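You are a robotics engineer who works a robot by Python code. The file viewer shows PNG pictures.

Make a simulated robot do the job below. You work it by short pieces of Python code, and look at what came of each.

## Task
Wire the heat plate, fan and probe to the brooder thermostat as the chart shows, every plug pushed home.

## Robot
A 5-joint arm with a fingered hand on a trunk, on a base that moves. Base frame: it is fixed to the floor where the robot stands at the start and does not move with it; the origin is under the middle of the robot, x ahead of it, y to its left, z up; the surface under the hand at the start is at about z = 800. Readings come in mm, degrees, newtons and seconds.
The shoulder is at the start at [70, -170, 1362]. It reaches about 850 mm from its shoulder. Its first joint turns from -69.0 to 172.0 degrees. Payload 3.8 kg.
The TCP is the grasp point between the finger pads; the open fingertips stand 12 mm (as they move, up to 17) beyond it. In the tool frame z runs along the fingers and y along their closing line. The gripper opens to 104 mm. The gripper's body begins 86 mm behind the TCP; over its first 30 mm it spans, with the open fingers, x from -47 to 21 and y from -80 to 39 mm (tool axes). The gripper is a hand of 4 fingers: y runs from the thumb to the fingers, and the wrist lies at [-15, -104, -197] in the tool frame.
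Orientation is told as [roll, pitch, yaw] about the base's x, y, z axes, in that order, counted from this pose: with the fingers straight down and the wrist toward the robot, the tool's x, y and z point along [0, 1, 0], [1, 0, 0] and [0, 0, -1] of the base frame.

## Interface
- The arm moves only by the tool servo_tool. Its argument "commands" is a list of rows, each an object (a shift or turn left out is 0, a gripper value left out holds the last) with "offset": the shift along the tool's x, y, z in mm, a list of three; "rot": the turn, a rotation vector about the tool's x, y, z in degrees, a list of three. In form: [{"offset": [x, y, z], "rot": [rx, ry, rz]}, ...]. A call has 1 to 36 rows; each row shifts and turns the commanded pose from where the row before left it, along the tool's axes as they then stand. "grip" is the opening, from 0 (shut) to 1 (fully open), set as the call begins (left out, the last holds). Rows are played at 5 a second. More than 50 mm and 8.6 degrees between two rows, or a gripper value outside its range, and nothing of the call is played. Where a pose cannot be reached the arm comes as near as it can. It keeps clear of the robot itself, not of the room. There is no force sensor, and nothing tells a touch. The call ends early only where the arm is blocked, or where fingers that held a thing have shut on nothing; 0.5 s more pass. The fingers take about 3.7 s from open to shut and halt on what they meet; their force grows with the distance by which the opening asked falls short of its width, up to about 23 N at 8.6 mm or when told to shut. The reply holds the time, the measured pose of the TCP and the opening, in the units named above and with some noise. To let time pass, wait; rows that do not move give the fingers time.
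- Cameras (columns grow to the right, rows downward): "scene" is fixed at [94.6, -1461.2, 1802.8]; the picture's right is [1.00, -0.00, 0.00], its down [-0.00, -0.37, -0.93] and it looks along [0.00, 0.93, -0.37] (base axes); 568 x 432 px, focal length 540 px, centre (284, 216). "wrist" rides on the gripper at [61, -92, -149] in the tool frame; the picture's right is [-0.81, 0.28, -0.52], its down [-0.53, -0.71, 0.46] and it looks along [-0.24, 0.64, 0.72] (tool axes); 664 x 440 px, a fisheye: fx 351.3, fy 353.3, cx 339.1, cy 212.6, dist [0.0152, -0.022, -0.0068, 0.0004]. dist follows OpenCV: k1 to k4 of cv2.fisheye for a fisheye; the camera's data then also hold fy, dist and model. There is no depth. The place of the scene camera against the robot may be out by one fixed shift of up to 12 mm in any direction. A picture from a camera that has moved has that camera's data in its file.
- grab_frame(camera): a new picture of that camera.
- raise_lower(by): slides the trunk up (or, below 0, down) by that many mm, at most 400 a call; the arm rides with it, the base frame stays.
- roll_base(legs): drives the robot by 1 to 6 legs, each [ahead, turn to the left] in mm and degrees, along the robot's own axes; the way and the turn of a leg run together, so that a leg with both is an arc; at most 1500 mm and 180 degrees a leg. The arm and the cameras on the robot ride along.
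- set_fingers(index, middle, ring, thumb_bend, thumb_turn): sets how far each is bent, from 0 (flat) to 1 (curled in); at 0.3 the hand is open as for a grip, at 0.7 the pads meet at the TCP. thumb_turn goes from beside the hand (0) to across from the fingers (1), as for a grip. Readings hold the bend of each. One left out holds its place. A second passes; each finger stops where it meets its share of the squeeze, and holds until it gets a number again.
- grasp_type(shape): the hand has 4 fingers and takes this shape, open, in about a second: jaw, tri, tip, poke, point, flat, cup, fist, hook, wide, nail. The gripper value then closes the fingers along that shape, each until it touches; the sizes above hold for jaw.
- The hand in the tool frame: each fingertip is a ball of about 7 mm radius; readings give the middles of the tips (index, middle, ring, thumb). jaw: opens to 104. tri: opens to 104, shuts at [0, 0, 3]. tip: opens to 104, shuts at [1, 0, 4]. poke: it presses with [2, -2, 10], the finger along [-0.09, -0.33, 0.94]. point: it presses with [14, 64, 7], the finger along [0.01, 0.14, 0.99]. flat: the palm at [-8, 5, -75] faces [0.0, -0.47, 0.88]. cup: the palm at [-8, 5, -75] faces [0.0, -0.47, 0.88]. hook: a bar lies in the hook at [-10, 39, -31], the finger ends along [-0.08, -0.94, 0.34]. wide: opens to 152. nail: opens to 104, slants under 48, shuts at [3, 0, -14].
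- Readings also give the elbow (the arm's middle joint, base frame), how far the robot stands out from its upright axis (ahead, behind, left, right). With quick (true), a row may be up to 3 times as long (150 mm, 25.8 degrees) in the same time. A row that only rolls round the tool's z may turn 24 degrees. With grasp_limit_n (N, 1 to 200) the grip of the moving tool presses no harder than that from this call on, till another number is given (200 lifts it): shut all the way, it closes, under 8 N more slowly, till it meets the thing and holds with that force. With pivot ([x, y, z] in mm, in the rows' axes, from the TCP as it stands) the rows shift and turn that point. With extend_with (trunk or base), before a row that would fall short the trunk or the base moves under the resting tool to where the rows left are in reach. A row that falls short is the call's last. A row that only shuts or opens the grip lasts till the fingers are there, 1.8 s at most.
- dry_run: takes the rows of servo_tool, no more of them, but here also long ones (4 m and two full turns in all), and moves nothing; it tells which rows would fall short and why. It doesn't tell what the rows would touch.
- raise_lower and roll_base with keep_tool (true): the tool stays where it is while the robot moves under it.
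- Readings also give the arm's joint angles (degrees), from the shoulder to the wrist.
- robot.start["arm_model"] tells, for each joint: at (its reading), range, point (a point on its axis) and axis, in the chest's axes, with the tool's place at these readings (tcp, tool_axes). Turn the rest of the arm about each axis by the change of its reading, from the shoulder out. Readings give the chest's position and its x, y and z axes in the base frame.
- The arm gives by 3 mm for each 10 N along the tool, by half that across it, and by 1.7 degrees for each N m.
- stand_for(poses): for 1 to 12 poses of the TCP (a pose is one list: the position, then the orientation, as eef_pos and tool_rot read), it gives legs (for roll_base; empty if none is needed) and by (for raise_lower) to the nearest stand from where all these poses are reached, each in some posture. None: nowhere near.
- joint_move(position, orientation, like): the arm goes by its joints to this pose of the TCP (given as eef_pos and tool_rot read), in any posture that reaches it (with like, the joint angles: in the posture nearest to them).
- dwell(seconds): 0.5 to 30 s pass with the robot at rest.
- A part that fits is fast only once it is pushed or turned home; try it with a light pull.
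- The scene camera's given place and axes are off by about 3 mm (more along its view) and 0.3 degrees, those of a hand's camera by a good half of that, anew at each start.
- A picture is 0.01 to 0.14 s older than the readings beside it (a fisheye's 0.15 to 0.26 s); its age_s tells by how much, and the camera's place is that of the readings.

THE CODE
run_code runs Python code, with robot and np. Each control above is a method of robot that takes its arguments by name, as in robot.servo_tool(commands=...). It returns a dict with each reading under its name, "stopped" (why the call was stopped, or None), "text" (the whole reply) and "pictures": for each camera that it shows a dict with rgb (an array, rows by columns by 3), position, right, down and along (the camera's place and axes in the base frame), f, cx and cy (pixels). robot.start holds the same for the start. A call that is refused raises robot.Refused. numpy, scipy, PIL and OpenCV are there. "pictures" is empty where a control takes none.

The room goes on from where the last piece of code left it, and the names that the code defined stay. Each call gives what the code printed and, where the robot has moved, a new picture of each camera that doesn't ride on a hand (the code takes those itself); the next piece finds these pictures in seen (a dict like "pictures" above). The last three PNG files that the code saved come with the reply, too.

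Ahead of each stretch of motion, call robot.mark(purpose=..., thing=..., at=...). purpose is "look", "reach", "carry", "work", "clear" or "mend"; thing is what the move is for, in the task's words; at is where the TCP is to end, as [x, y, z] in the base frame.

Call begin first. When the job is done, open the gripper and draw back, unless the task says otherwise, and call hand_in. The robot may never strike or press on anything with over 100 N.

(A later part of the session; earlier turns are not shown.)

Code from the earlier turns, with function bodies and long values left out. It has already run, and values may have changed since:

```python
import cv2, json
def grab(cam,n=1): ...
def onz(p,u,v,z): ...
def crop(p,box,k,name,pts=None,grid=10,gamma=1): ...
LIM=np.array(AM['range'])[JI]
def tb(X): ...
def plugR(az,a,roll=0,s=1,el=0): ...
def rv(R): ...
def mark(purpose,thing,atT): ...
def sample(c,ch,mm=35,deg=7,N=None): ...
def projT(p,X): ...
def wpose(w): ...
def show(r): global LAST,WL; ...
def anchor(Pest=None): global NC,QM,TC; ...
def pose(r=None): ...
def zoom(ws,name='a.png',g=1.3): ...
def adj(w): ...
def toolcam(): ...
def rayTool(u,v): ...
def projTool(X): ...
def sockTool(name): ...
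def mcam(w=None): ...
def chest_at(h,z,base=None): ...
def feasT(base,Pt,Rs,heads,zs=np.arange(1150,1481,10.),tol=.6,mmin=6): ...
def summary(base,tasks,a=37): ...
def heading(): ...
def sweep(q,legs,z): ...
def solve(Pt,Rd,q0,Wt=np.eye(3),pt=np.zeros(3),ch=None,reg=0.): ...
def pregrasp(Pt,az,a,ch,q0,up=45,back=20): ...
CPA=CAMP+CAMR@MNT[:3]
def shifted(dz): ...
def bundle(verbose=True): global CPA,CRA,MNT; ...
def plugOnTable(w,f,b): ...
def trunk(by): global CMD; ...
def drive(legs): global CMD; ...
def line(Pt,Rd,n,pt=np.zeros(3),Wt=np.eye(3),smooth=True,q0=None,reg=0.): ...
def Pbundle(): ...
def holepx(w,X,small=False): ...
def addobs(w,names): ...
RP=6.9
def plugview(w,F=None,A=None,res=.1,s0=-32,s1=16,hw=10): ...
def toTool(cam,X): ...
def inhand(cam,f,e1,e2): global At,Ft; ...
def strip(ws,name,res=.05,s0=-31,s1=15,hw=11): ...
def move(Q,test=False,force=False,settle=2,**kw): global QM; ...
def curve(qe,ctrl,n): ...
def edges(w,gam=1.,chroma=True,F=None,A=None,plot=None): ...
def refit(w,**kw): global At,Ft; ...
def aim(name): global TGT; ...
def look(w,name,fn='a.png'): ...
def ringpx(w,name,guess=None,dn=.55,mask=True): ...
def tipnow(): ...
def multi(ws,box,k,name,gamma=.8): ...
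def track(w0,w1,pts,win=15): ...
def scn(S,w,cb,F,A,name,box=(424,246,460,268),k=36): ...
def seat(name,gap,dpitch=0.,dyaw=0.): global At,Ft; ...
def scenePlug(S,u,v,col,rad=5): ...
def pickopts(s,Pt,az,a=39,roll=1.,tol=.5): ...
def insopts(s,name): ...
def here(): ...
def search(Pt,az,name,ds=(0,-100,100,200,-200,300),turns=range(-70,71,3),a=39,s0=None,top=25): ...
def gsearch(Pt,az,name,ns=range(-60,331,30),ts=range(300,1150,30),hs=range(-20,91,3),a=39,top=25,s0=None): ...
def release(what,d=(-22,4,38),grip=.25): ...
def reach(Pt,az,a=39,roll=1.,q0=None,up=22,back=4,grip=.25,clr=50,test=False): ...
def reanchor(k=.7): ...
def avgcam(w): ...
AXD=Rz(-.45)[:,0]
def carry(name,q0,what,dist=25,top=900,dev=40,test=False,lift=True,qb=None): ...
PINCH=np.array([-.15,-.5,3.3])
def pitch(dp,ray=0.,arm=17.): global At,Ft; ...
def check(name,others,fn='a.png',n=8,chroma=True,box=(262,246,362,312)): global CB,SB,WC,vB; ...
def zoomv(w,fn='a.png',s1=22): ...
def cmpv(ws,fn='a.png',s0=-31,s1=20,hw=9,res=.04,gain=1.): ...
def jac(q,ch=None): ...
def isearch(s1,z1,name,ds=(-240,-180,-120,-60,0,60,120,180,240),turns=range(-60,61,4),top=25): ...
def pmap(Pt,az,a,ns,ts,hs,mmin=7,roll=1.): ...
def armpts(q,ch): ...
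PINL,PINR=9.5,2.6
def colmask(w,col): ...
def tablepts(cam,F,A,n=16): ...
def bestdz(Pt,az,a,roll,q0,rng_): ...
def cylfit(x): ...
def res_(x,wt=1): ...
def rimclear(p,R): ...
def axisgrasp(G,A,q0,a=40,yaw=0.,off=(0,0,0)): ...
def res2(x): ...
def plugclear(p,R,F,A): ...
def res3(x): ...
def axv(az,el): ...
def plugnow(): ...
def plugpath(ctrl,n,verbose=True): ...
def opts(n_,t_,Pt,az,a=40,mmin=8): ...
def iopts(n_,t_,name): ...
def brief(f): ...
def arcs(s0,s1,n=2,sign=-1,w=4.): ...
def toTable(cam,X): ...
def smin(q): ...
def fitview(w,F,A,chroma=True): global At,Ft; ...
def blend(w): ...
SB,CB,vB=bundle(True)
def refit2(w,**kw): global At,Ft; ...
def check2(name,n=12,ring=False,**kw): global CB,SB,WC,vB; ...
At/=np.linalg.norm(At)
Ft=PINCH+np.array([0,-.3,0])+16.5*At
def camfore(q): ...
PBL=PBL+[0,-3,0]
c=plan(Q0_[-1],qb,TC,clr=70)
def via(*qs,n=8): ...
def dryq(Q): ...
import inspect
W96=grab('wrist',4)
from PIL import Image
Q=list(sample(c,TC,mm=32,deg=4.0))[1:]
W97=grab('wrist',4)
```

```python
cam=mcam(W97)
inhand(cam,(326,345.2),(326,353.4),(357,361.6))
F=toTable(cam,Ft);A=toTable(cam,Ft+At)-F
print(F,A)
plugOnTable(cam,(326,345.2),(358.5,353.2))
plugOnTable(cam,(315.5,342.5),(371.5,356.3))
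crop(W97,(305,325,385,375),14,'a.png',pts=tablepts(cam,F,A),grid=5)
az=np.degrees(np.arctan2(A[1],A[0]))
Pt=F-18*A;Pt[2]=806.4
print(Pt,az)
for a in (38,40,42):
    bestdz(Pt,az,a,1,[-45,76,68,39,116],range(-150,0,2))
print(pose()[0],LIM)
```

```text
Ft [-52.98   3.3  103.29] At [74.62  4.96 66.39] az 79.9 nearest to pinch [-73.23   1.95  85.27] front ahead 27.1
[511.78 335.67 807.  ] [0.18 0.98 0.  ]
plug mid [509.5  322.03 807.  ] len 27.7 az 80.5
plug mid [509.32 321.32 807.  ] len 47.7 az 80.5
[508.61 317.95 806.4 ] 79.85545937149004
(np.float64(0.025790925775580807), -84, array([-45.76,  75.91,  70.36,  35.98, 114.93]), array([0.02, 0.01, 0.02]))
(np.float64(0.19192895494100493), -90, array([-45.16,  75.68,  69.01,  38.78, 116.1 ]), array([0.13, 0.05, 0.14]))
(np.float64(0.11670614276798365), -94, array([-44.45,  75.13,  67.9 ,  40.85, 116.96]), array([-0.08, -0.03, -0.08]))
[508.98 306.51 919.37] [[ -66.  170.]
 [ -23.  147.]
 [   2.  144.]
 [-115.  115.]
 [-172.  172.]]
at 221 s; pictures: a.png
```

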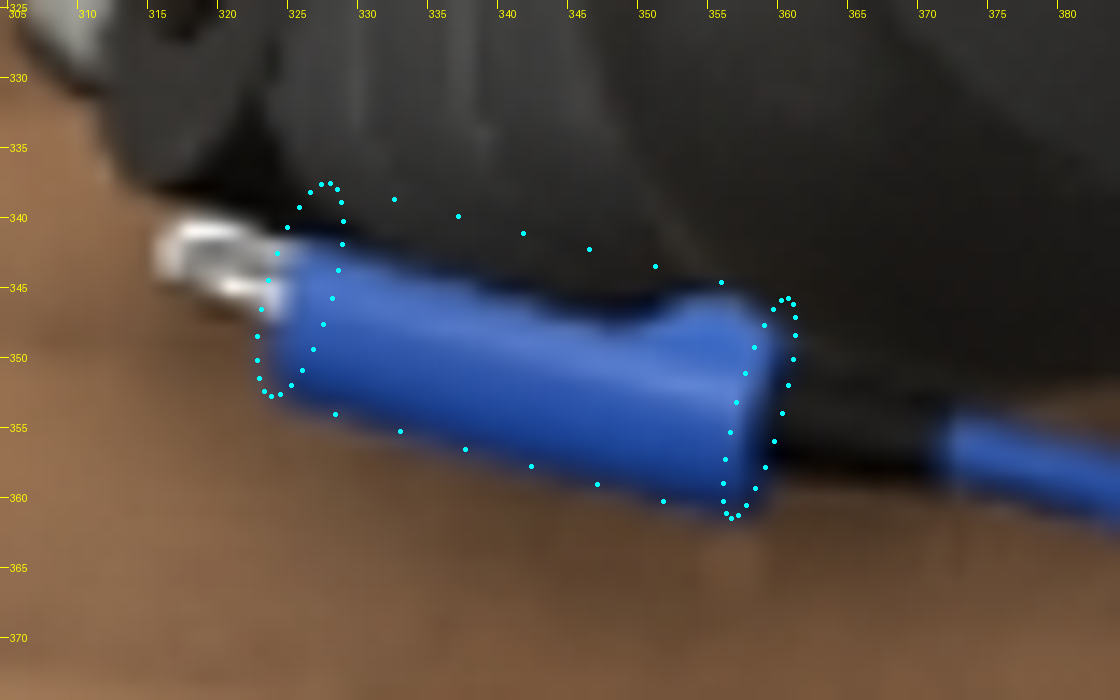

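```python
print(armpts(QM,TC)-[0,0,90])
mark('reach','free plug of the blue lead',Pt)
trunk(-90)
W98=grab('wrist',4)
W98=grab('wrist',6)
cam=mcam(W98)
pts=tablepts(cam,F,A);u,v=pts.mean(0)
crop(W98,(u-50,v-35,u+50,v+35),12,'a.png',pts=pts,grid=5)
```

```text
[[ 187.38  695.93 1235.01]
 [ 198.05  627.56 1234.99]
 [ 221.66  294.65 1166.13]
 [ 392.43  177.63  970.36]
 [ 427.73  202.67  936.33]]
t 223.0 stop None tcpT [509.14 306.32 831.15] (read [1.39 0.52 0.65] ) w 27.7 q [-45.6  78.4  65.4  45.4 118.4] chestT [ 103.16  785.3  1237.6 ] trunk 251.0 hT 8.87
at 223 s; pictures: scene, a.png
```

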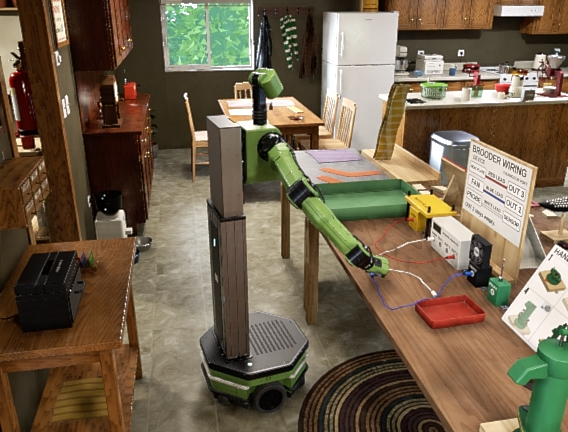

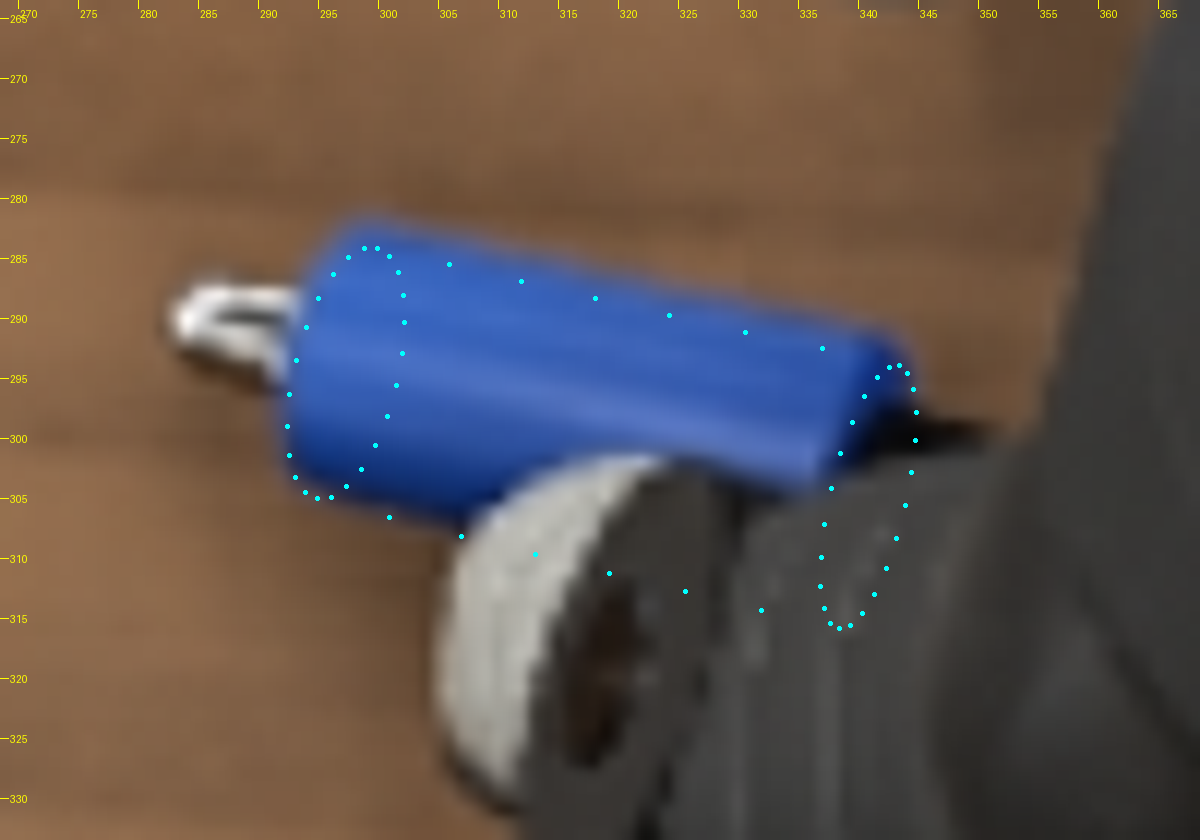

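```python
print(pose()[0],wpose(W98)[0],tb(LAST['eef_pos']))
anchor((pose()[0]+np.array([508.98,306.51,829.37]))/2)
cam=mcam(W98)
inhand(cam,(297.3,293.2),(300,281.4),(341,290.9))
refit2(W98);refit2(W98)
F=toTable(cam,Ft);A=toTable(cam,Ft+At)-F;print(F,A,np.degrees(np.arctan2(A[1],A[0])))
inhand(cam,(297.3,293.2),(300,281.4),(341,290.9))
F=toTable(cam,Ft);A=toTable(cam,Ft+At)-F;az=np.degrees(np.arctan2(A[1],A[0]));print(F,A,az)
Pt=F-18*A;Pt[2]=806.4
Q=line(Pt,plugR(az,40,1),5,pt=PINCH)
print(dryq(Q))
crop(W98,(270,265,370,335),12,'a.png',pts=tablepts(cam,F,A),grid=5)
```

```text
[509.83 306.58 831.47] [509.14 306.32 831.15] [510.52 306.85 831.8 ]
Ft [ 6.04 -0.52 36.86] At [74.57  5.74 66.38] az 79.4 nearest to pinch [-14.01  -2.06  19.01] front ahead 26.9
vc -0.10 r 6.90 rear top-front top -0.18 | s0 -0.02 slope -0.9 angle 28.7 model 23.8 apex 0.50 rms 0.07
  top [-6.79 -6.97 -6.96 -6.88 -7.2  -7.2  -7.14]
vc -0.07 r 6.89 rear top-front top 0.14 | s0 -0.46 slope -0.2 angle 28.2 model 23.9 apex -0.00 rms 0.07
  top [-6.83 -6.89 -6.99 -6.95 -6.91 -6.98 -7.  ]
[511.8  336.05 806.97] [ 0.17  0.99 -0.01] 80.30780785307334
Ft [ 6.04 -0.52 36.86] At [74.57  5.74 66.38] az 79.4 nearest to pinch [-14.01  -2.06  19.01] front ahead 26.9
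[511.76 335.55 807.  ] [ 0.18  0.98 -0.  ] 79.36965150692113
  end q [-45.11  75.48  69.09  38.51 116.27] pos err [ 0. -0. -0.] rot err [0.23 0.09 0.25]
('ok', array([-0.56,  0.17, -0.86]))
at 223 s; pictures: scene, a.png
```

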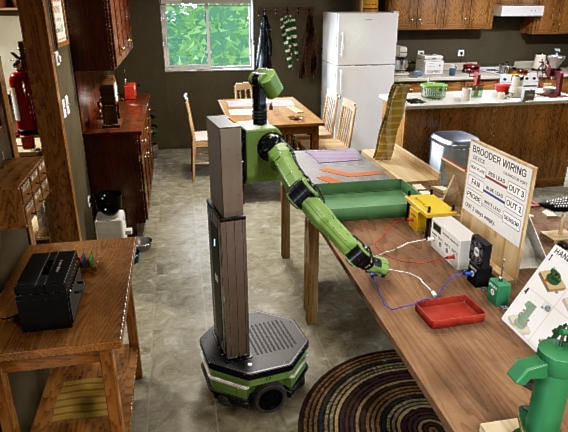

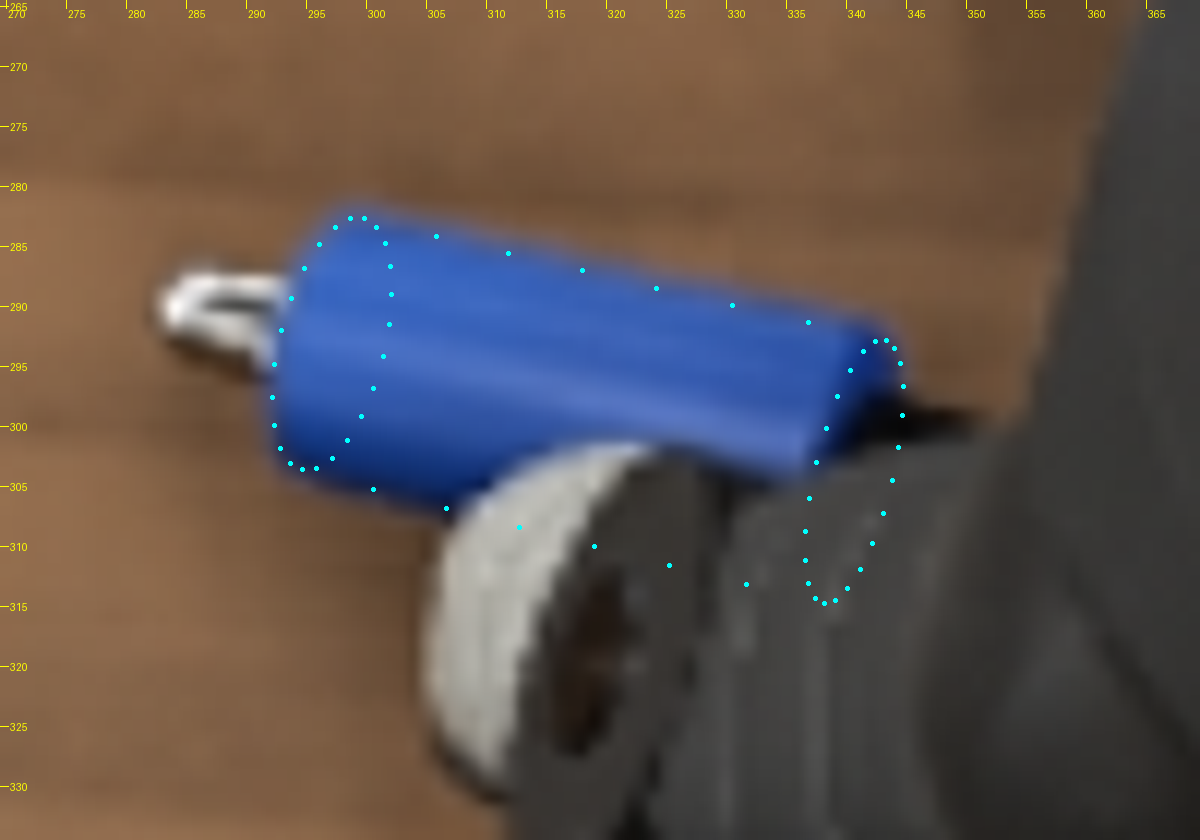

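```python
az=80.2;A=axv(az,0);F=np.array([511.8,335.9,807.])
Pt=F-18*A;Pt[2]=806.4
Q=line(Pt,plugR(az,40,1),5,pt=PINCH)
move(Q)
W99=grab('wrist',6)
cam=avgcam(W99)
pts=tablepts(cam,F,A);u,v=pts.mean(0)
crop(W99,(u-60,v-50,u+60,v+55),9,'a.png',pts=pts,grid=5)
Ft=toTool(cam,F);At=toTool(cam,F+A)-Ft
print(Ft,At,Ft+At*((PINCH-Ft)@At))
refit(W99);refit(W99);print(Ft,At,Ft+At*((PINCH-Ft)@At),(Ft-PINCH)@At)
```

```text
end q [-45.15  75.6   69.23  38.39 115.79] pos err [-0.  0.  0.] rot err [-0.17 -0.07 -0.18]
  offset model [ 0.13 -0.09 -0.16  0.    0.    0.  ] rest [ 0.19  0.09 -0.34 -0.27  0.18  0.08]
t 224.6 stop None tcpT [509.9  312.59 811.85] (read [ 0.51 -0.22 -1.05] ) w 28.7 q [-45.   75.9  68.7  38.8 115.8] chestT [ 101.18  785.09 1235.  ] trunk 251.0 hT 8.85
  tilt [ 0.05 -0.03] tips [-0.5, 19.3, 4.2] [1.6, -22.2, 2.3] []
  minus want: cam [ 0.98 -3.51  2.83] eef [ 1.49 -3.72  1.78] fk [ 1.75 -3.05  2.22] rot [-0.35 -0.2   0.11] dq [ 0.15  0.3  -0.53  0.41  0.01]
[15.23 -2.35 18.22] [ 0.77 -0.    0.64] [-1.24 -2.32  4.62]
vc -0.90 r 6.86 rear top-front top -0.10 | s0 -2.00 slope 1.0 angle 18.4 model 21.0 apex -2.30 rms 0.09
vc -0.13 r 6.82 rear top-front top -0.00 | s0 -0.32 slope 0.2 angle 22.9 model 20.4 apex -0.03 rms 0.08
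[13.76 -1.47 16.36] [ 0.77 -0.01  0.64] [-0.9  -1.36  4.19] 19.04573036612415
at 225 s; pictures: scene, a.png
```

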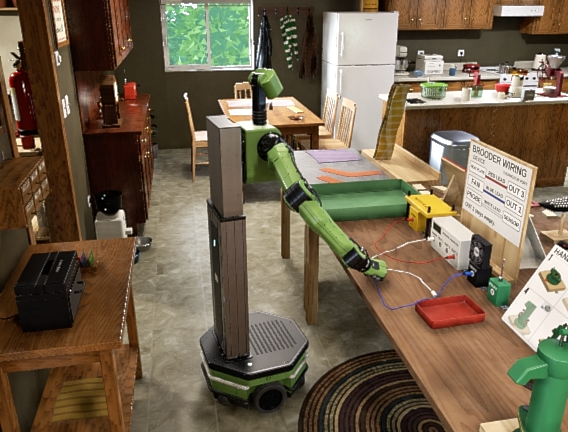

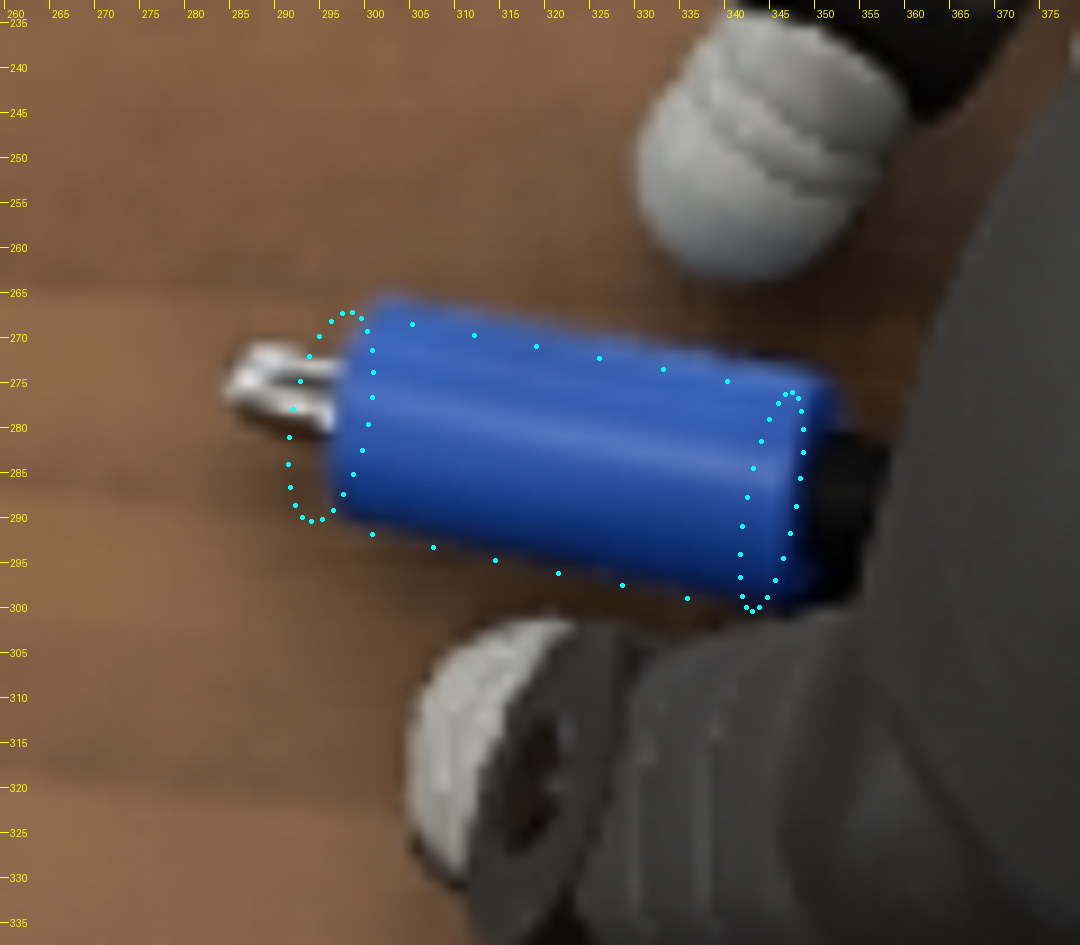

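```python
print('want',pose()[0])
for i in range(3):
    w=grab('wrist',6);print(wpose(w)[0],rv(wpose(w)[1]@pose()[1].T));edges(w)
print(wpose(W99)[0],LAST['fingertips'])
P,R=wpose(w);print(P+np.array(LAST['fingertips'])@R.T)
```

```text
want [508.92 316.1  809.02]
[509.9  312.59 811.85] [-0.35 -0.2   0.11]
vc -0.03 r 6.82 rear top-front top 0.01 | s0 -0.33 slope 0.3 angle 23.3 model 20.4 apex 0.01 rms 0.07
[509.9  312.59 811.85] [-0.35 -0.2   0.11]
vc -0.02 r 6.81 rear top-front top 0.00 | s0 -0.33 slope 0.3 angle 23.3 model 20.4 apex -0.00 rms 0.07
[509.9  312.59 811.85] [-0.35 -0.2   0.11]
vc -0.02 r 6.82 rear top-front top 0.06 | s0 -0.35 slope 0.3 angle 23.5 model 20.4 apex 0.00 rms 0.07
[509.9  312.59 811.85] [[-0.5, 19.3, 4.2], [-8.0, -2.9, -47.3], [-25.8, -7.7, -55.9], [1.6, -22.2, 2.3]]
[[529.27 311.54 808.08]
 [501.17 277.29 843.27]
 [493.09 259.2  838.62]
 [488.49 319.06 811.35]]
at 225 s; pictures: none, as the robot has not moved
```

```python
def side(ws,box,k,fn,gamma=1):
    ims=[]
    for w in ws:
        crop(w,box,k,'t.png',grid=10,gamma=gamma);ims.append(np.array(Image.open('t.png')))
    Image.fromarray(np.hstack(ims)).save(fn)
side([W98,W99],(275,215,385,345),6,'a.png',.7)
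import os;os.remove('t.png')
def shiftof(a,b,box):
    x0,y0,x1,y1=box;g=lambda w:cv2.cvtColor(w['rgb'],cv2.COLOR_RGB2GRAY).astype(np.float32)
    M=np.array([[1,0,x0],[0,1,y0]],np.float32)
    cc,M=cv2.findTransformECC(g(a)[y0:y1,x0:x1],g(b),M,cv2.MOTION_TRANSLATION);return cc,M[:,2]-[x0,y0]
print(shiftof(W98,W99,(333,238,356,260)),shiftof(W98,W99,(307,305,328,328)))
print(RP)
# table-plane motion from the wood grain
def ortho(w,n0,n1,t0,t1,res=.5,z=800):
    N_,T_=np.meshgrid(np.arange(n0,n1,res),np.arange(t0,t1,res),indexing='ij')
    uv=projT(w,np.c_[N_.ravel(),T_.ravel(),np.full(N_.size,z)]).astype(np.float32).reshape(*N_.shape,2)
    return cv2.remap(w['rgb'],uv[...,0],uv[...,1],cv2.INTER_CUBIC)
for w in (W97,W98,W99):
    print({n:(holepx(w,SB[n],n=='probe')-projT(adj(w),SB[n])).round(1).tolist() for n in ('out1','out2','probe') if 0<projT(adj(w),SB[n])[1]<430})
Image.fromarray(W99['rgb']).resize((1328,880),Image.LANCZOS).save('b.png')
```

```text
(0.9851716950296889, array([-0.28,  0.26])) (0.9942260498485276, array([-0.18, -0.38]))
6.9
{'out1': [-0.6, -0.0], 'out2': [-0.6, -0.1], 'probe': [-0.1, 0.2]}
{'out1': [-2.0, -1.0], 'out2': [-2.0, -1.2], 'probe': [-0.6, -1.0]}
{'out1': [-0.4, -1.6], 'out2': [-0.4, -1.8], 'probe': [0.5, -1.8]}
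at 225 s; pictures: a.png, b.png
```

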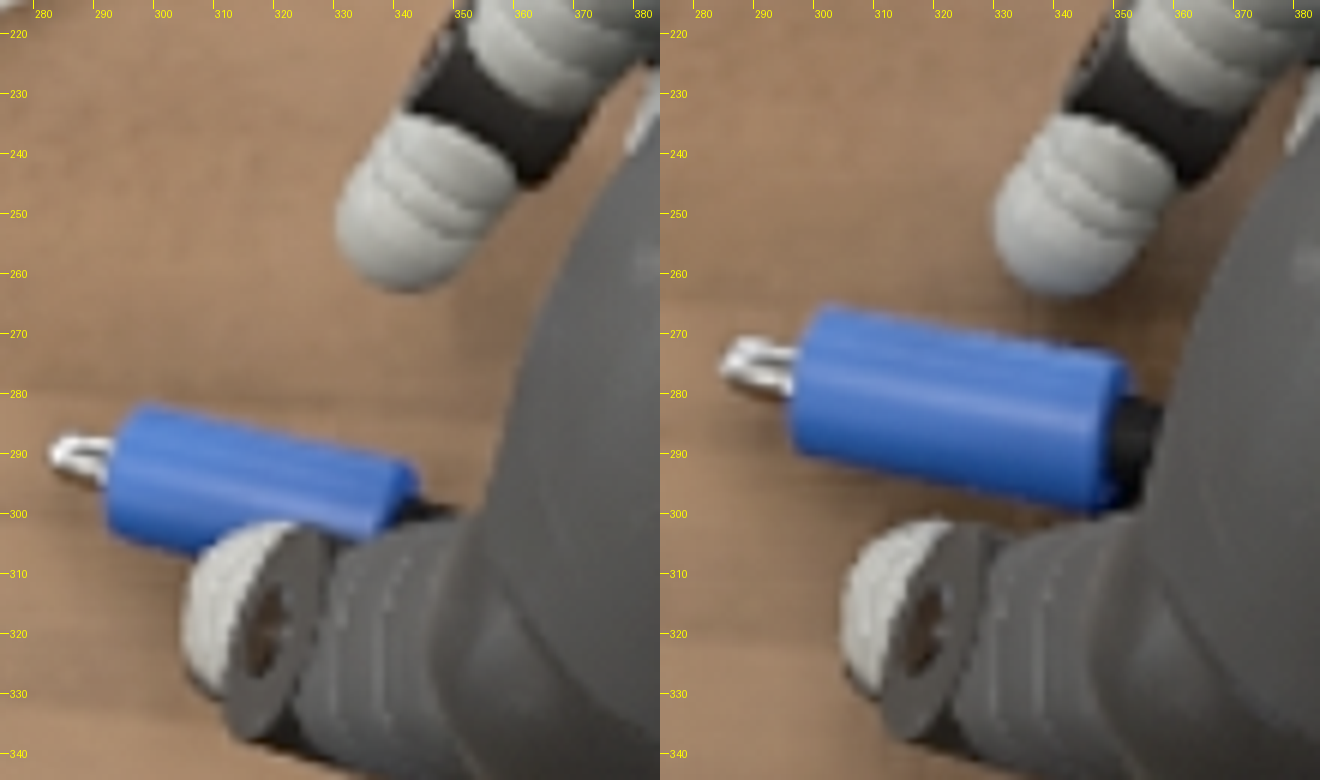

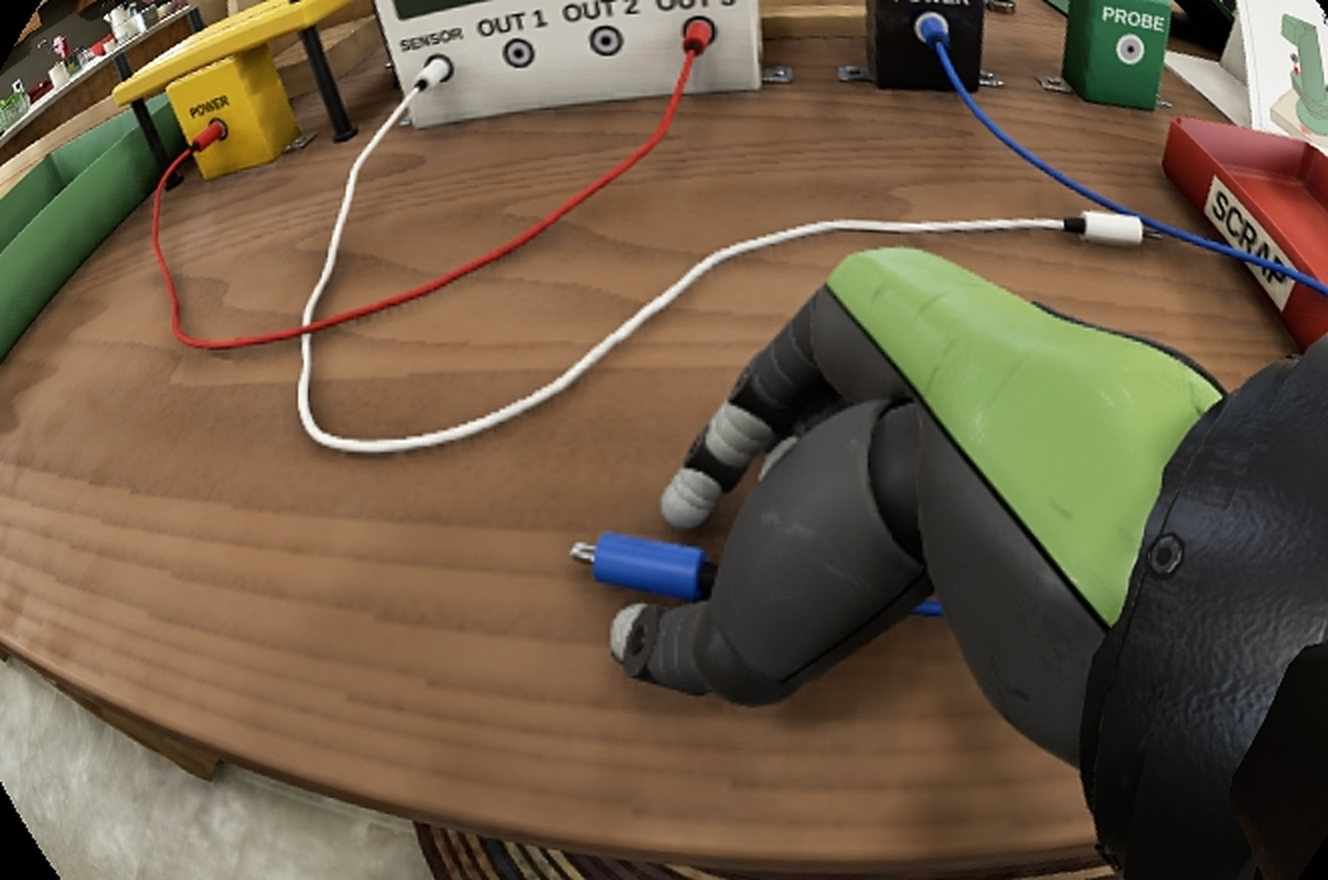

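```python
Pt2=Pt+np.array([-.8,-.5,1.5])
Q=line(Pt2,pose()[1],1,pt=PINCH,reg=.3)
move(Q*3,grip=0,grasp_limit_n=8.5)
W100=grab('wrist',6)
print(shiftof(W99,W100,(150,300,250,380)))
side([W99,W100],(275,215,385,345),6,'a.png',.7);os.remove('t.png')
edges(W100)
```

```text
end q [-45.28  75.82  68.91  39.11 115.99] pos err [ 0. -0. -0.] rot err [0.25 0.13 0.3 ]
  offset model [ 0.13 -0.07 -0.16  0.    0.    0.  ] rest [ 0.18  0.09 -0.33 -0.27  0.18  0.07]
t 226.0 stop None tcpT [509.27 314.25 812.65] (read [ 1.03  0.08 -1.05] ) w 9.4 q [-45.2  75.8  68.9  38.8 115.8] chestT [ 103.9   784.95 1237.3 ] trunk 251.0 hT 8.87
  tilt [ 0.01 -0.  ] tips [1.3, 12.4, 3.5] [0.5, -12.4, 3.1] []
  minus want: cam [ 1.13 -1.34  2.14] eef [ 2.16 -1.25  1.09] fk [ 0.72 -1.06 -0.43] rot [-0.37 -0.13 -0.2 ] dq [ 0.08 -0.02 -0.01 -0.31 -0.19]
(0.9937580918076139, array([1.8 , 1.53]))
vc -0.46 r 6.76 rear top-front top 0.32 | s0 -1.46 slope 1.1 angle 18.1 model 20.4 apex -1.72 rms 0.06
at 226 s; pictures: scene, a.png
```

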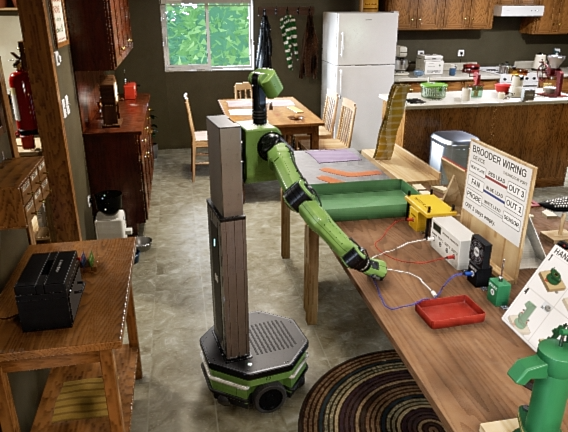

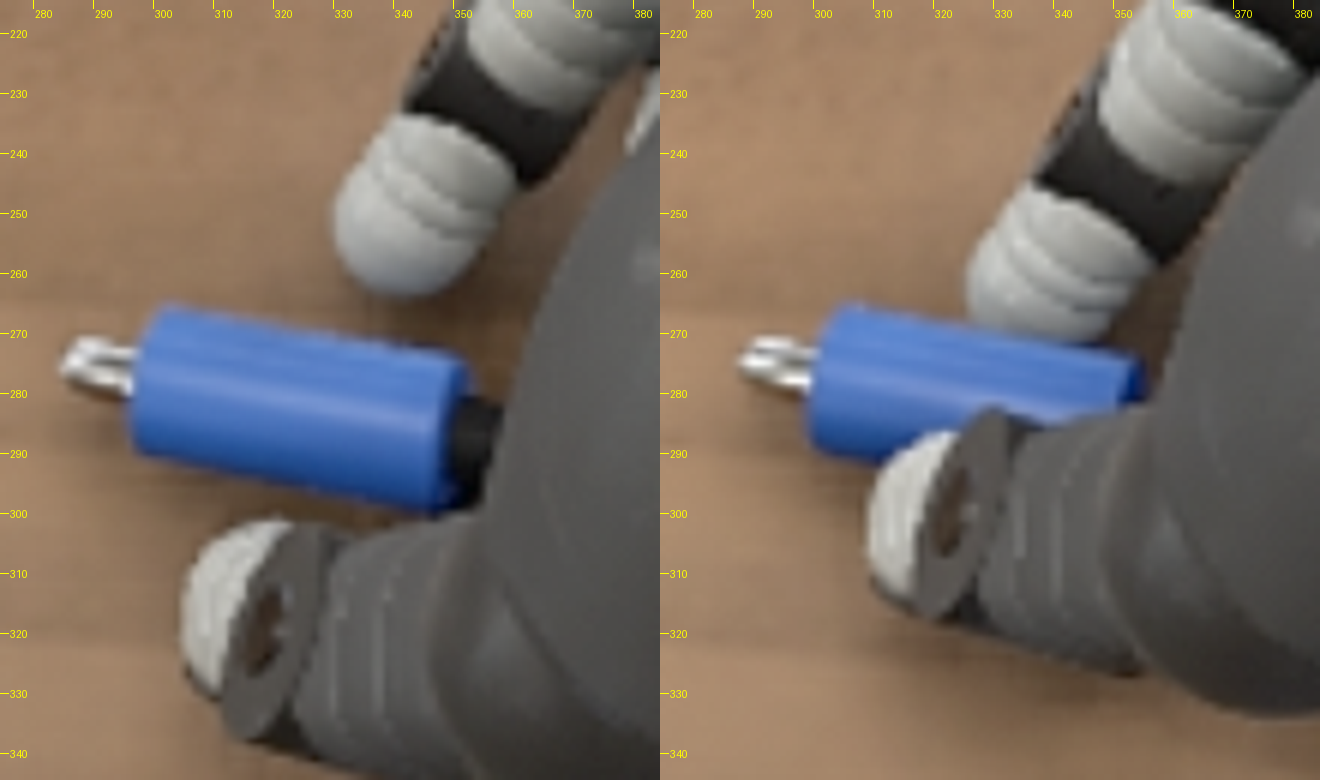

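```python
refit(W100);refit(W100)
print(Ft,At,Ft+At*((PINCH-Ft)@At),(Ft-PINCH)@At)
print(plugnow())
S=grab('scene',8)
crop(S,(350,220,520,340),7,'a.png',grid=10,gamma=.8)
```

```text
vc -0.46 r 6.76 rear top-front top 0.32 | s0 -1.46 slope 1.1 angle 18.1 model 20.4 apex -1.72 rms 0.06
vc -0.01 r 6.75 rear top-front top 0.05 | s0 0.02 slope 0.3 angle 19.9 model 19.9 apex 0.03 rms 0.06
[12.63 -0.98 15.06] [0.78 0.01 0.63] [-0.81 -1.15  4.12] 17.33642821888692
[507.34 318.13 806.87  79.74   0.9 ]
at 226 s; pictures: a.png
```

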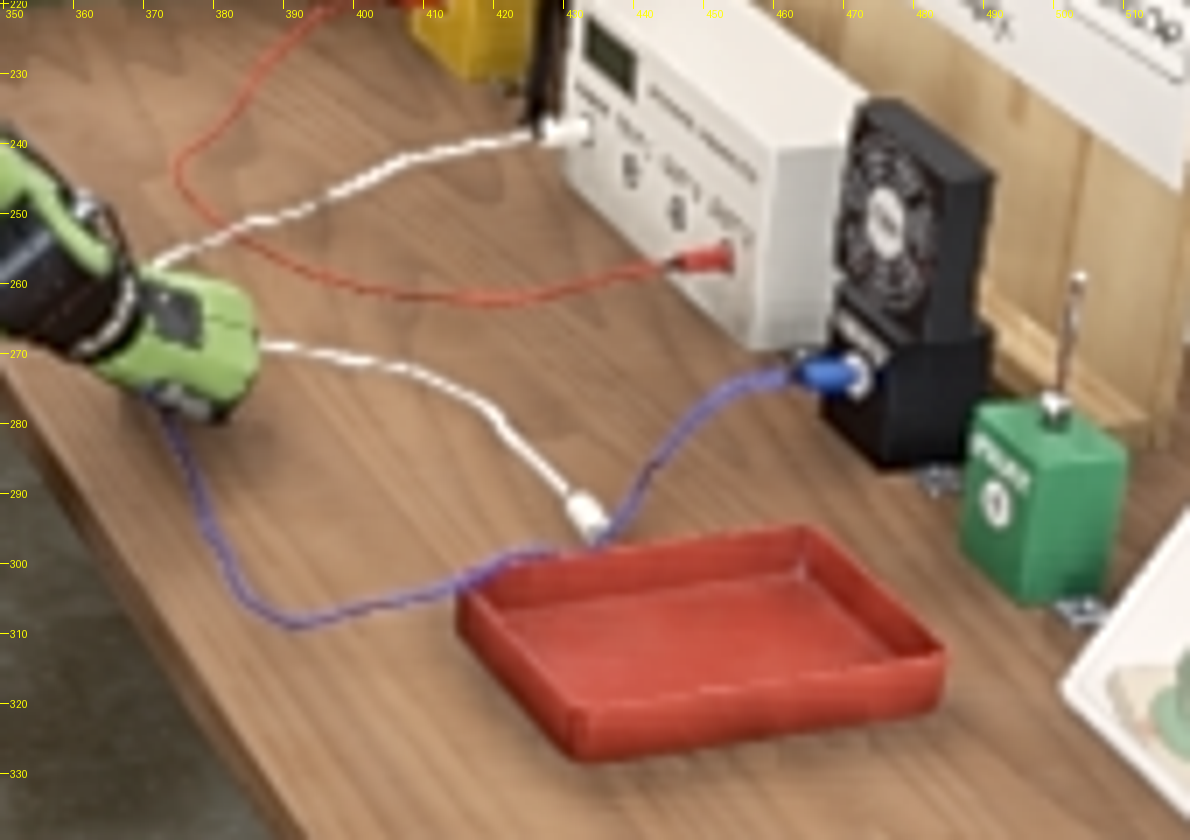

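```python
crop(W100,(450,0,664,180),6,'a.png',grid=10,gamma=.8)
crop(S,(400,260,480,320),14,'b.png',grid=5,gamma=.8)
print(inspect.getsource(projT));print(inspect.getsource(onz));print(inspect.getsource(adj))
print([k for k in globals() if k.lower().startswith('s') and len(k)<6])
```

```text
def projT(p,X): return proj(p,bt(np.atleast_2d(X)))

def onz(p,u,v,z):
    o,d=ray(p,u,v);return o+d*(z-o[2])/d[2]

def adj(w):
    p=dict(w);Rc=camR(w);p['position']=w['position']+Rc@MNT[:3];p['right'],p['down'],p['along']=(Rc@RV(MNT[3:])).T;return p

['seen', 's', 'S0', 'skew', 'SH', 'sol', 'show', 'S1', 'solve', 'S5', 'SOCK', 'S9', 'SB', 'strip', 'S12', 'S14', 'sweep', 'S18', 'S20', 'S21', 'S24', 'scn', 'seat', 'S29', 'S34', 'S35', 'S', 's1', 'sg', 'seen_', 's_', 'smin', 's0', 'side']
at 226 s; pictures: a.png, b.png
```

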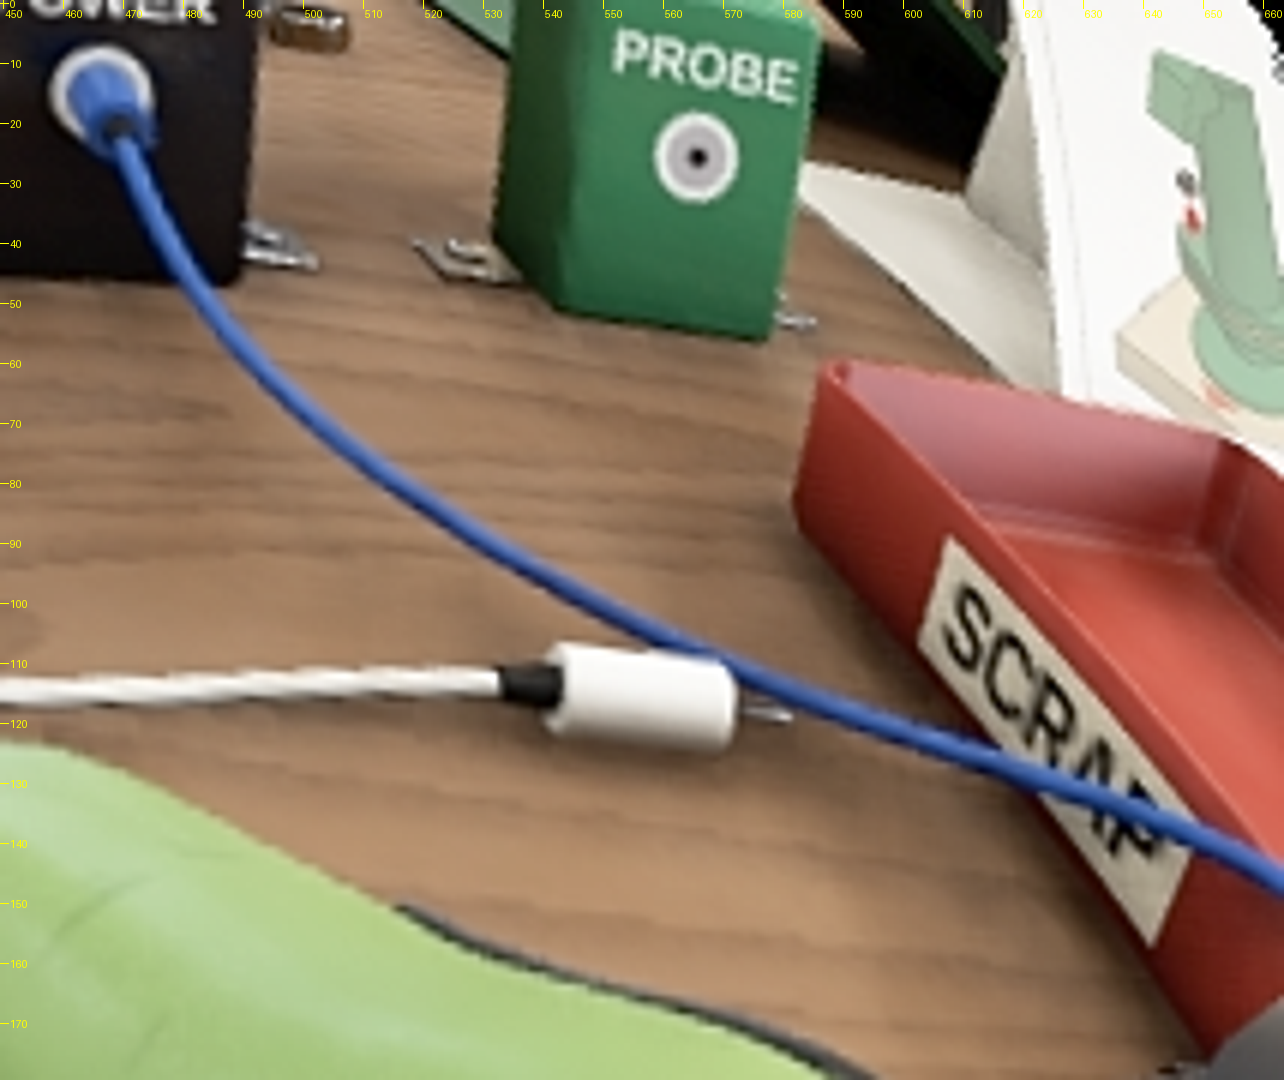

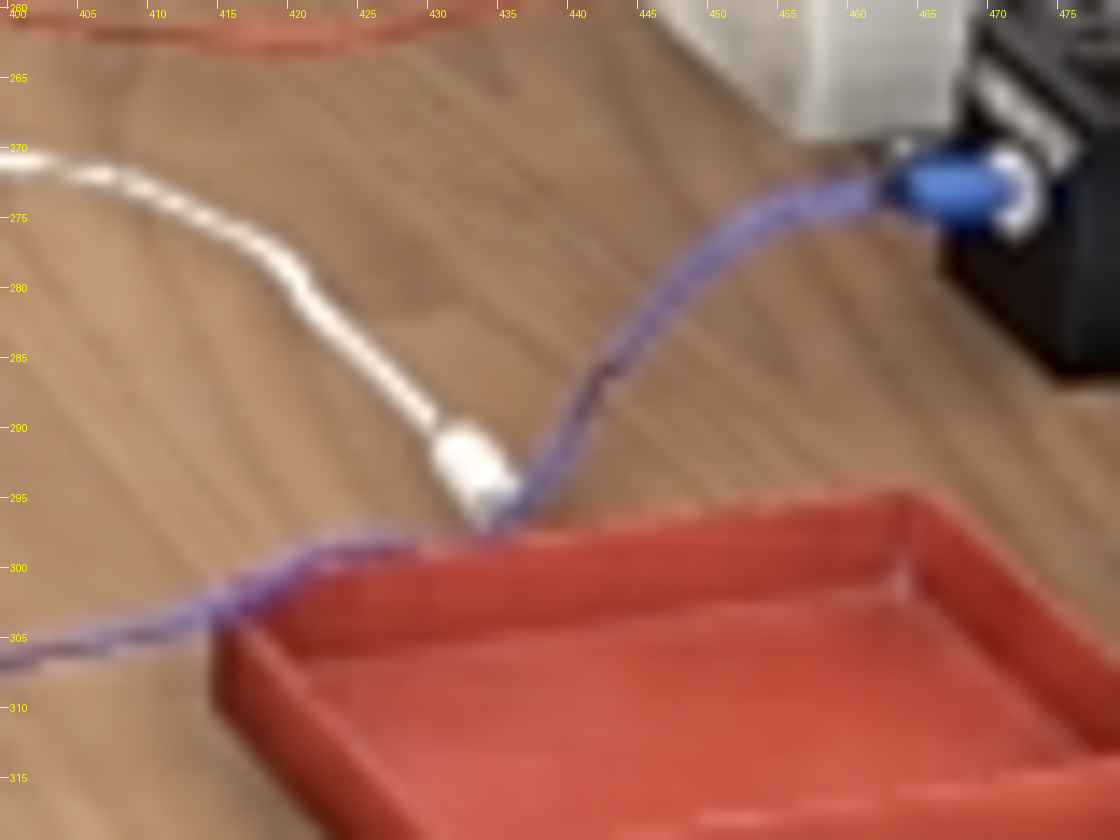

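```python
cw=avgcam(W100)
try: sc=scn(S)
except Exception as e: print(e); sc=S
if not isinstance(sc,dict): sc=S
Fw,Aw,azw=plugOnTable(cw,(569,117),(541.5,114))
print('pin tip',tb(onz(cw,581,118.5,807)))
print('scene px of white mid',projT(sc,Fw-14*Aw),'fan',projT(sc,SB['fan']))
dS=np.array([433.2,293.4])-projT(sc,Fw-14*Aw)
curveS=np.array([(462,273),(456,274.2),(452,276.3),(448,279.8),(445,283.5),(442,288),(440,291.5),(437,295.3),(434,297.6),(430,298.7),(426,298.3),(422,299.3),(418,301.3),(413,303.6),(400,307)])-dS
cs_=np.vstack([np.linspace(a,b,20) for a,b in zip(curveS,curveS[1:])])
for px in [(476,40),(490,60),(510,76),(530,90),(550,101),(565,108.5),(575,113),(585,117),(600,122),(620,128),(640,135),(660,144)]:
    best=min(((np.linalg.norm(cs_-projT(sc,tb(onz(cw,*px,z))),axis=1).min(),z) for z in np.arange(795,860,.5)))
    print(px,tb(onz(cw,*px,best[1])),round(best[0],2))
```

```text
scn() missing 5 required positional arguments: 'w', 'cb', 'F', 'A', and 'name'
plug mid [678.65 133.85 807.  ] len 28.9 az -93.6
pin tip [676.91 106.08 807.  ]
scene px of white mid [432.66 293.32] fan [470.81 272.74]
(476, 40) [781.02 191.9  837.  ] 0.06
(490, 60) [755.43 181.7  824.5 ] 0.07
(510, 76) [734.33 164.96 817.  ] 0.1
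(530, 90) [716.69 148.01 811.5 ] 0.08
(550, 101) [700.69 131.5  809.5 ] 0.05
(565, 108.5) [688.5 119.8 809.5] 0.12
(575, 113) [680.89 112.02 810.  ] 0.08
(585, 117) [672.8  104.85 811.5 ] 0.06
(600, 122) [661.73  94.01 814.5 ] 0.05
(620, 128) [645.73  81.35 820.5 ] 0.12
(640, 135) [627.6   71.05 827.5 ] 0.05
(660, 144) [607.71  62.73 834.5 ] 0.12
at 226 s; pictures: none, as the robot has not moved
```

```python
r_=(Ft-CPA)/np.linalg.norm(Ft-CPA);print(r_)
Ft=Ft+r_*1.2
print(Ft+At*((PINCH-Ft)@At))
azx=np.degrees(np.arctan2(AXD[1],AXD[0]));print(AXD,azx)
end=np.r_[SB['out1']-AXD*(22+PINL+17),azx,0]
ctrl=[(505,315,1000,80,10),(470,330,1300,60,45),(560,480,1200,20,30),(700,470,900,0,0),end]
Q=plugpath(ctrl,34)
print(dryq(Q))
```

```text
[-0.26  0.47  0.84]
[-1.43 -0.59  4.87]
[ 1.   -0.01  0.  ] -0.45
[508. 318. 816.  80.   1.] [-48.  80.  69.  40. 122.] 0.0 clear 2.0 elbow z 1175.0 step 10.0 5.0
[507. 318. 837.  80.   3.] [-54.  88.  68.  45. 134.] 0.0 clear 17.0 elbow z 1206.0 step 21.0 10.3
[506. 318. 870.  79.   5.] [-60.  97.  63.  56. 147.] 0.0 clear 41.0 elbow z 1232.0 step 32.0 13.5
[505. 319. 902.  78.   7.] [-62. 102.  57.  67. 156.] 0.0 clear 68.0 elbow z 1243.0 step 32.0 10.0
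[504. 321. 935.  77.   9.] [-63. 105.  52.  77. 162.] 0.0 clear 95.0 elbow z 1248.0 step 32.0 7.6
[503. 324. 966.  75.  12.] [-63. 106.  49.  85. 167.] 0.0 clear 122.0 elbow z 1252.0 step 31.0 6.3
[503. 327. 996.  73.  14.] [-61. 106.  46.  92. 171.] 4.36 clear 148.0 elbow z 1255.0 step 28.0 4.4
[ 503.  331. 1024.   71.   17.] [-57. 105.  46.  95. 171.] 117.86 clear 169.0 elbow z 1258.0 step 23.0 4.3
[ 504.  337. 1049.   68.   19.] [-53. 104.  45.  97. 171.] 417.63 clear 188.0 elbow z 1260.0 step 21.0 4.1
[ 507.  343. 1071.   65.   21.] [-50. 103.  45.  98. 171.] 933.62 clear 205.0 elbow z 1262.0 step 18.0 3.9
[ 510.  350. 1090.   62.   22.] [-46. 102.  45.  98. 171.] 1671.5 clear 219.0 elbow z 1263.0 step 16.0 3.8
[ 514.  357. 1106.   59.   24.] [-42. 101.  46.  97. 171.] 2609.62 clear 230.0 elbow z 1263.0 step 14.0 3.8
[ 519.  365. 1118.   55.   25.] [-39. 100.  47.  95. 171.] 3702.22 clear 237.0 elbow z 1263.0 step 13.0 3.8
[ 525.  373. 1127.   52.   25.] [-36.  99.  49.  92. 171.] 4886.49 clear 242.0 elbow z 1260.0 step 13.0 3.8
[ 533.  382. 1131.   48.   26.] [-33.  97.  52.  88. 171.] 6091.04 clear 242.0 elbow z 1256.0 step 15.0 3.7
[ 541.  391. 1132.   44.   25.] [-30.  96.  55.  83. 171.] 7243.25 clear 239.0 elbow z 1250.0 step 17.0 3.7
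[ 551.  400. 1130.   40.   25.] [-28.  94.  59.  77. 171.] 8273.97 clear 232.0 elbow z 1242.0 step 19.0 3.8
[ 562.  409. 1123.   36.   24.] [-27.  92.  63.  70. 171.] 9119.09 clear 222.0 elbow z 1232.0 step 22.0 4.1
[ 574.  417. 1114.   32.   23.] [-25.  89.  67.  62. 171.] 9717.92 clear 208.0 elbow z 1220.0 step 25.0 4.6
[ 587.  425. 1101.   28.   22.] [-24.  87.  72.  52. 171.] 10006.95 clear 192.0 elbow z 1206.0 step 28.0 5.4
[ 601.  432. 1086.   25.   20.] [-24.  84.  79.  39. 171.] 9898.86 clear 173.0 elbow z 1192.0 step 32.0 7.0
[ 616.  439. 1068.   21.   18.] [-29.  98. 143. -93. 171.] 172.6 clear 255.0 elbow z 1264.0 step 82.0 69.4
[ 632.  445. 1047.   18.   16.] [-29.  95. 139. -86. 171.] 2.42 clear 230.0 elbow z 1246.0 step 26.0 5.0
[ 649.  450. 1026.   15.   14.] [ -9.  64. 134. -86. 137.] 0.0 clear 207.0 elbow z 1082.0 step 27.0 4.9
[ 666.  454. 1003.   12.   12.] [ -2.  52. 129. -87. 127.] 0.0 clear 184.0 elbow z 1027.0 step 29.0 4.9
[683. 457. 979.   9.  10.] [  3.  45. 124. -88. 121.] 0.0 clear 160.0 elbow z 998.0 step 30.0 4.9
[701. 459. 955.   7.   8.] [  7.  40. 117. -88. 118.] 0.0 clear 136.0 elbow z 980.0 step 30.0 4.6
[719. 460. 931.   5.   6.] [ 11.  36. 111. -87. 116.] 0.0 clear 112.0 elbow z 971.0 step 30.0 4.2
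[737. 460. 909.   3.   4.] [ 14.  33. 104. -85. 115.] 0.0 clear 90.0 elbow z 966.0 step 29.0 3.7
[756. 459. 889.   1.   2.] [ 17.  30.  96. -82. 114.] 0.0 clear 70.0 elbow z 965.0 step 28.0 3.1
[774. 457. 870.   0.   1.] [ 21.  29.  89. -79. 114.] 0.0 clear 52.0 elbow z 968.0 step 26.0 2.5
[791. 455. 856.  -0.   0.] [ 24.  27.  81. -76. 113.] 0.0 clear 37.0 elbow z 973.0 step 23.0 1.9
[803. 454. 848.  -0.   0.] [ 27.  26.  76. -74. 112.] 0.0 clear 29.0 elbow z 977.0 step 14.0 0.9
[809. 453. 845.  -0.   0.] [ 28.  26.  74. -72. 112.] 0.0 clear 25.0 elbow z 980.0 step 7.0 0.4
([-29.0, 98.0, 143.0, -93.0, 171.0], 'row 22, 23, 24, 25, 26, 27, 28, 29, 30, 31, 32, 33, 34 (row 22: joint 5 at its end (1 is at the shoulder); short by 82.0 mm and 70.0')
at 226 s; pictures: scene
```

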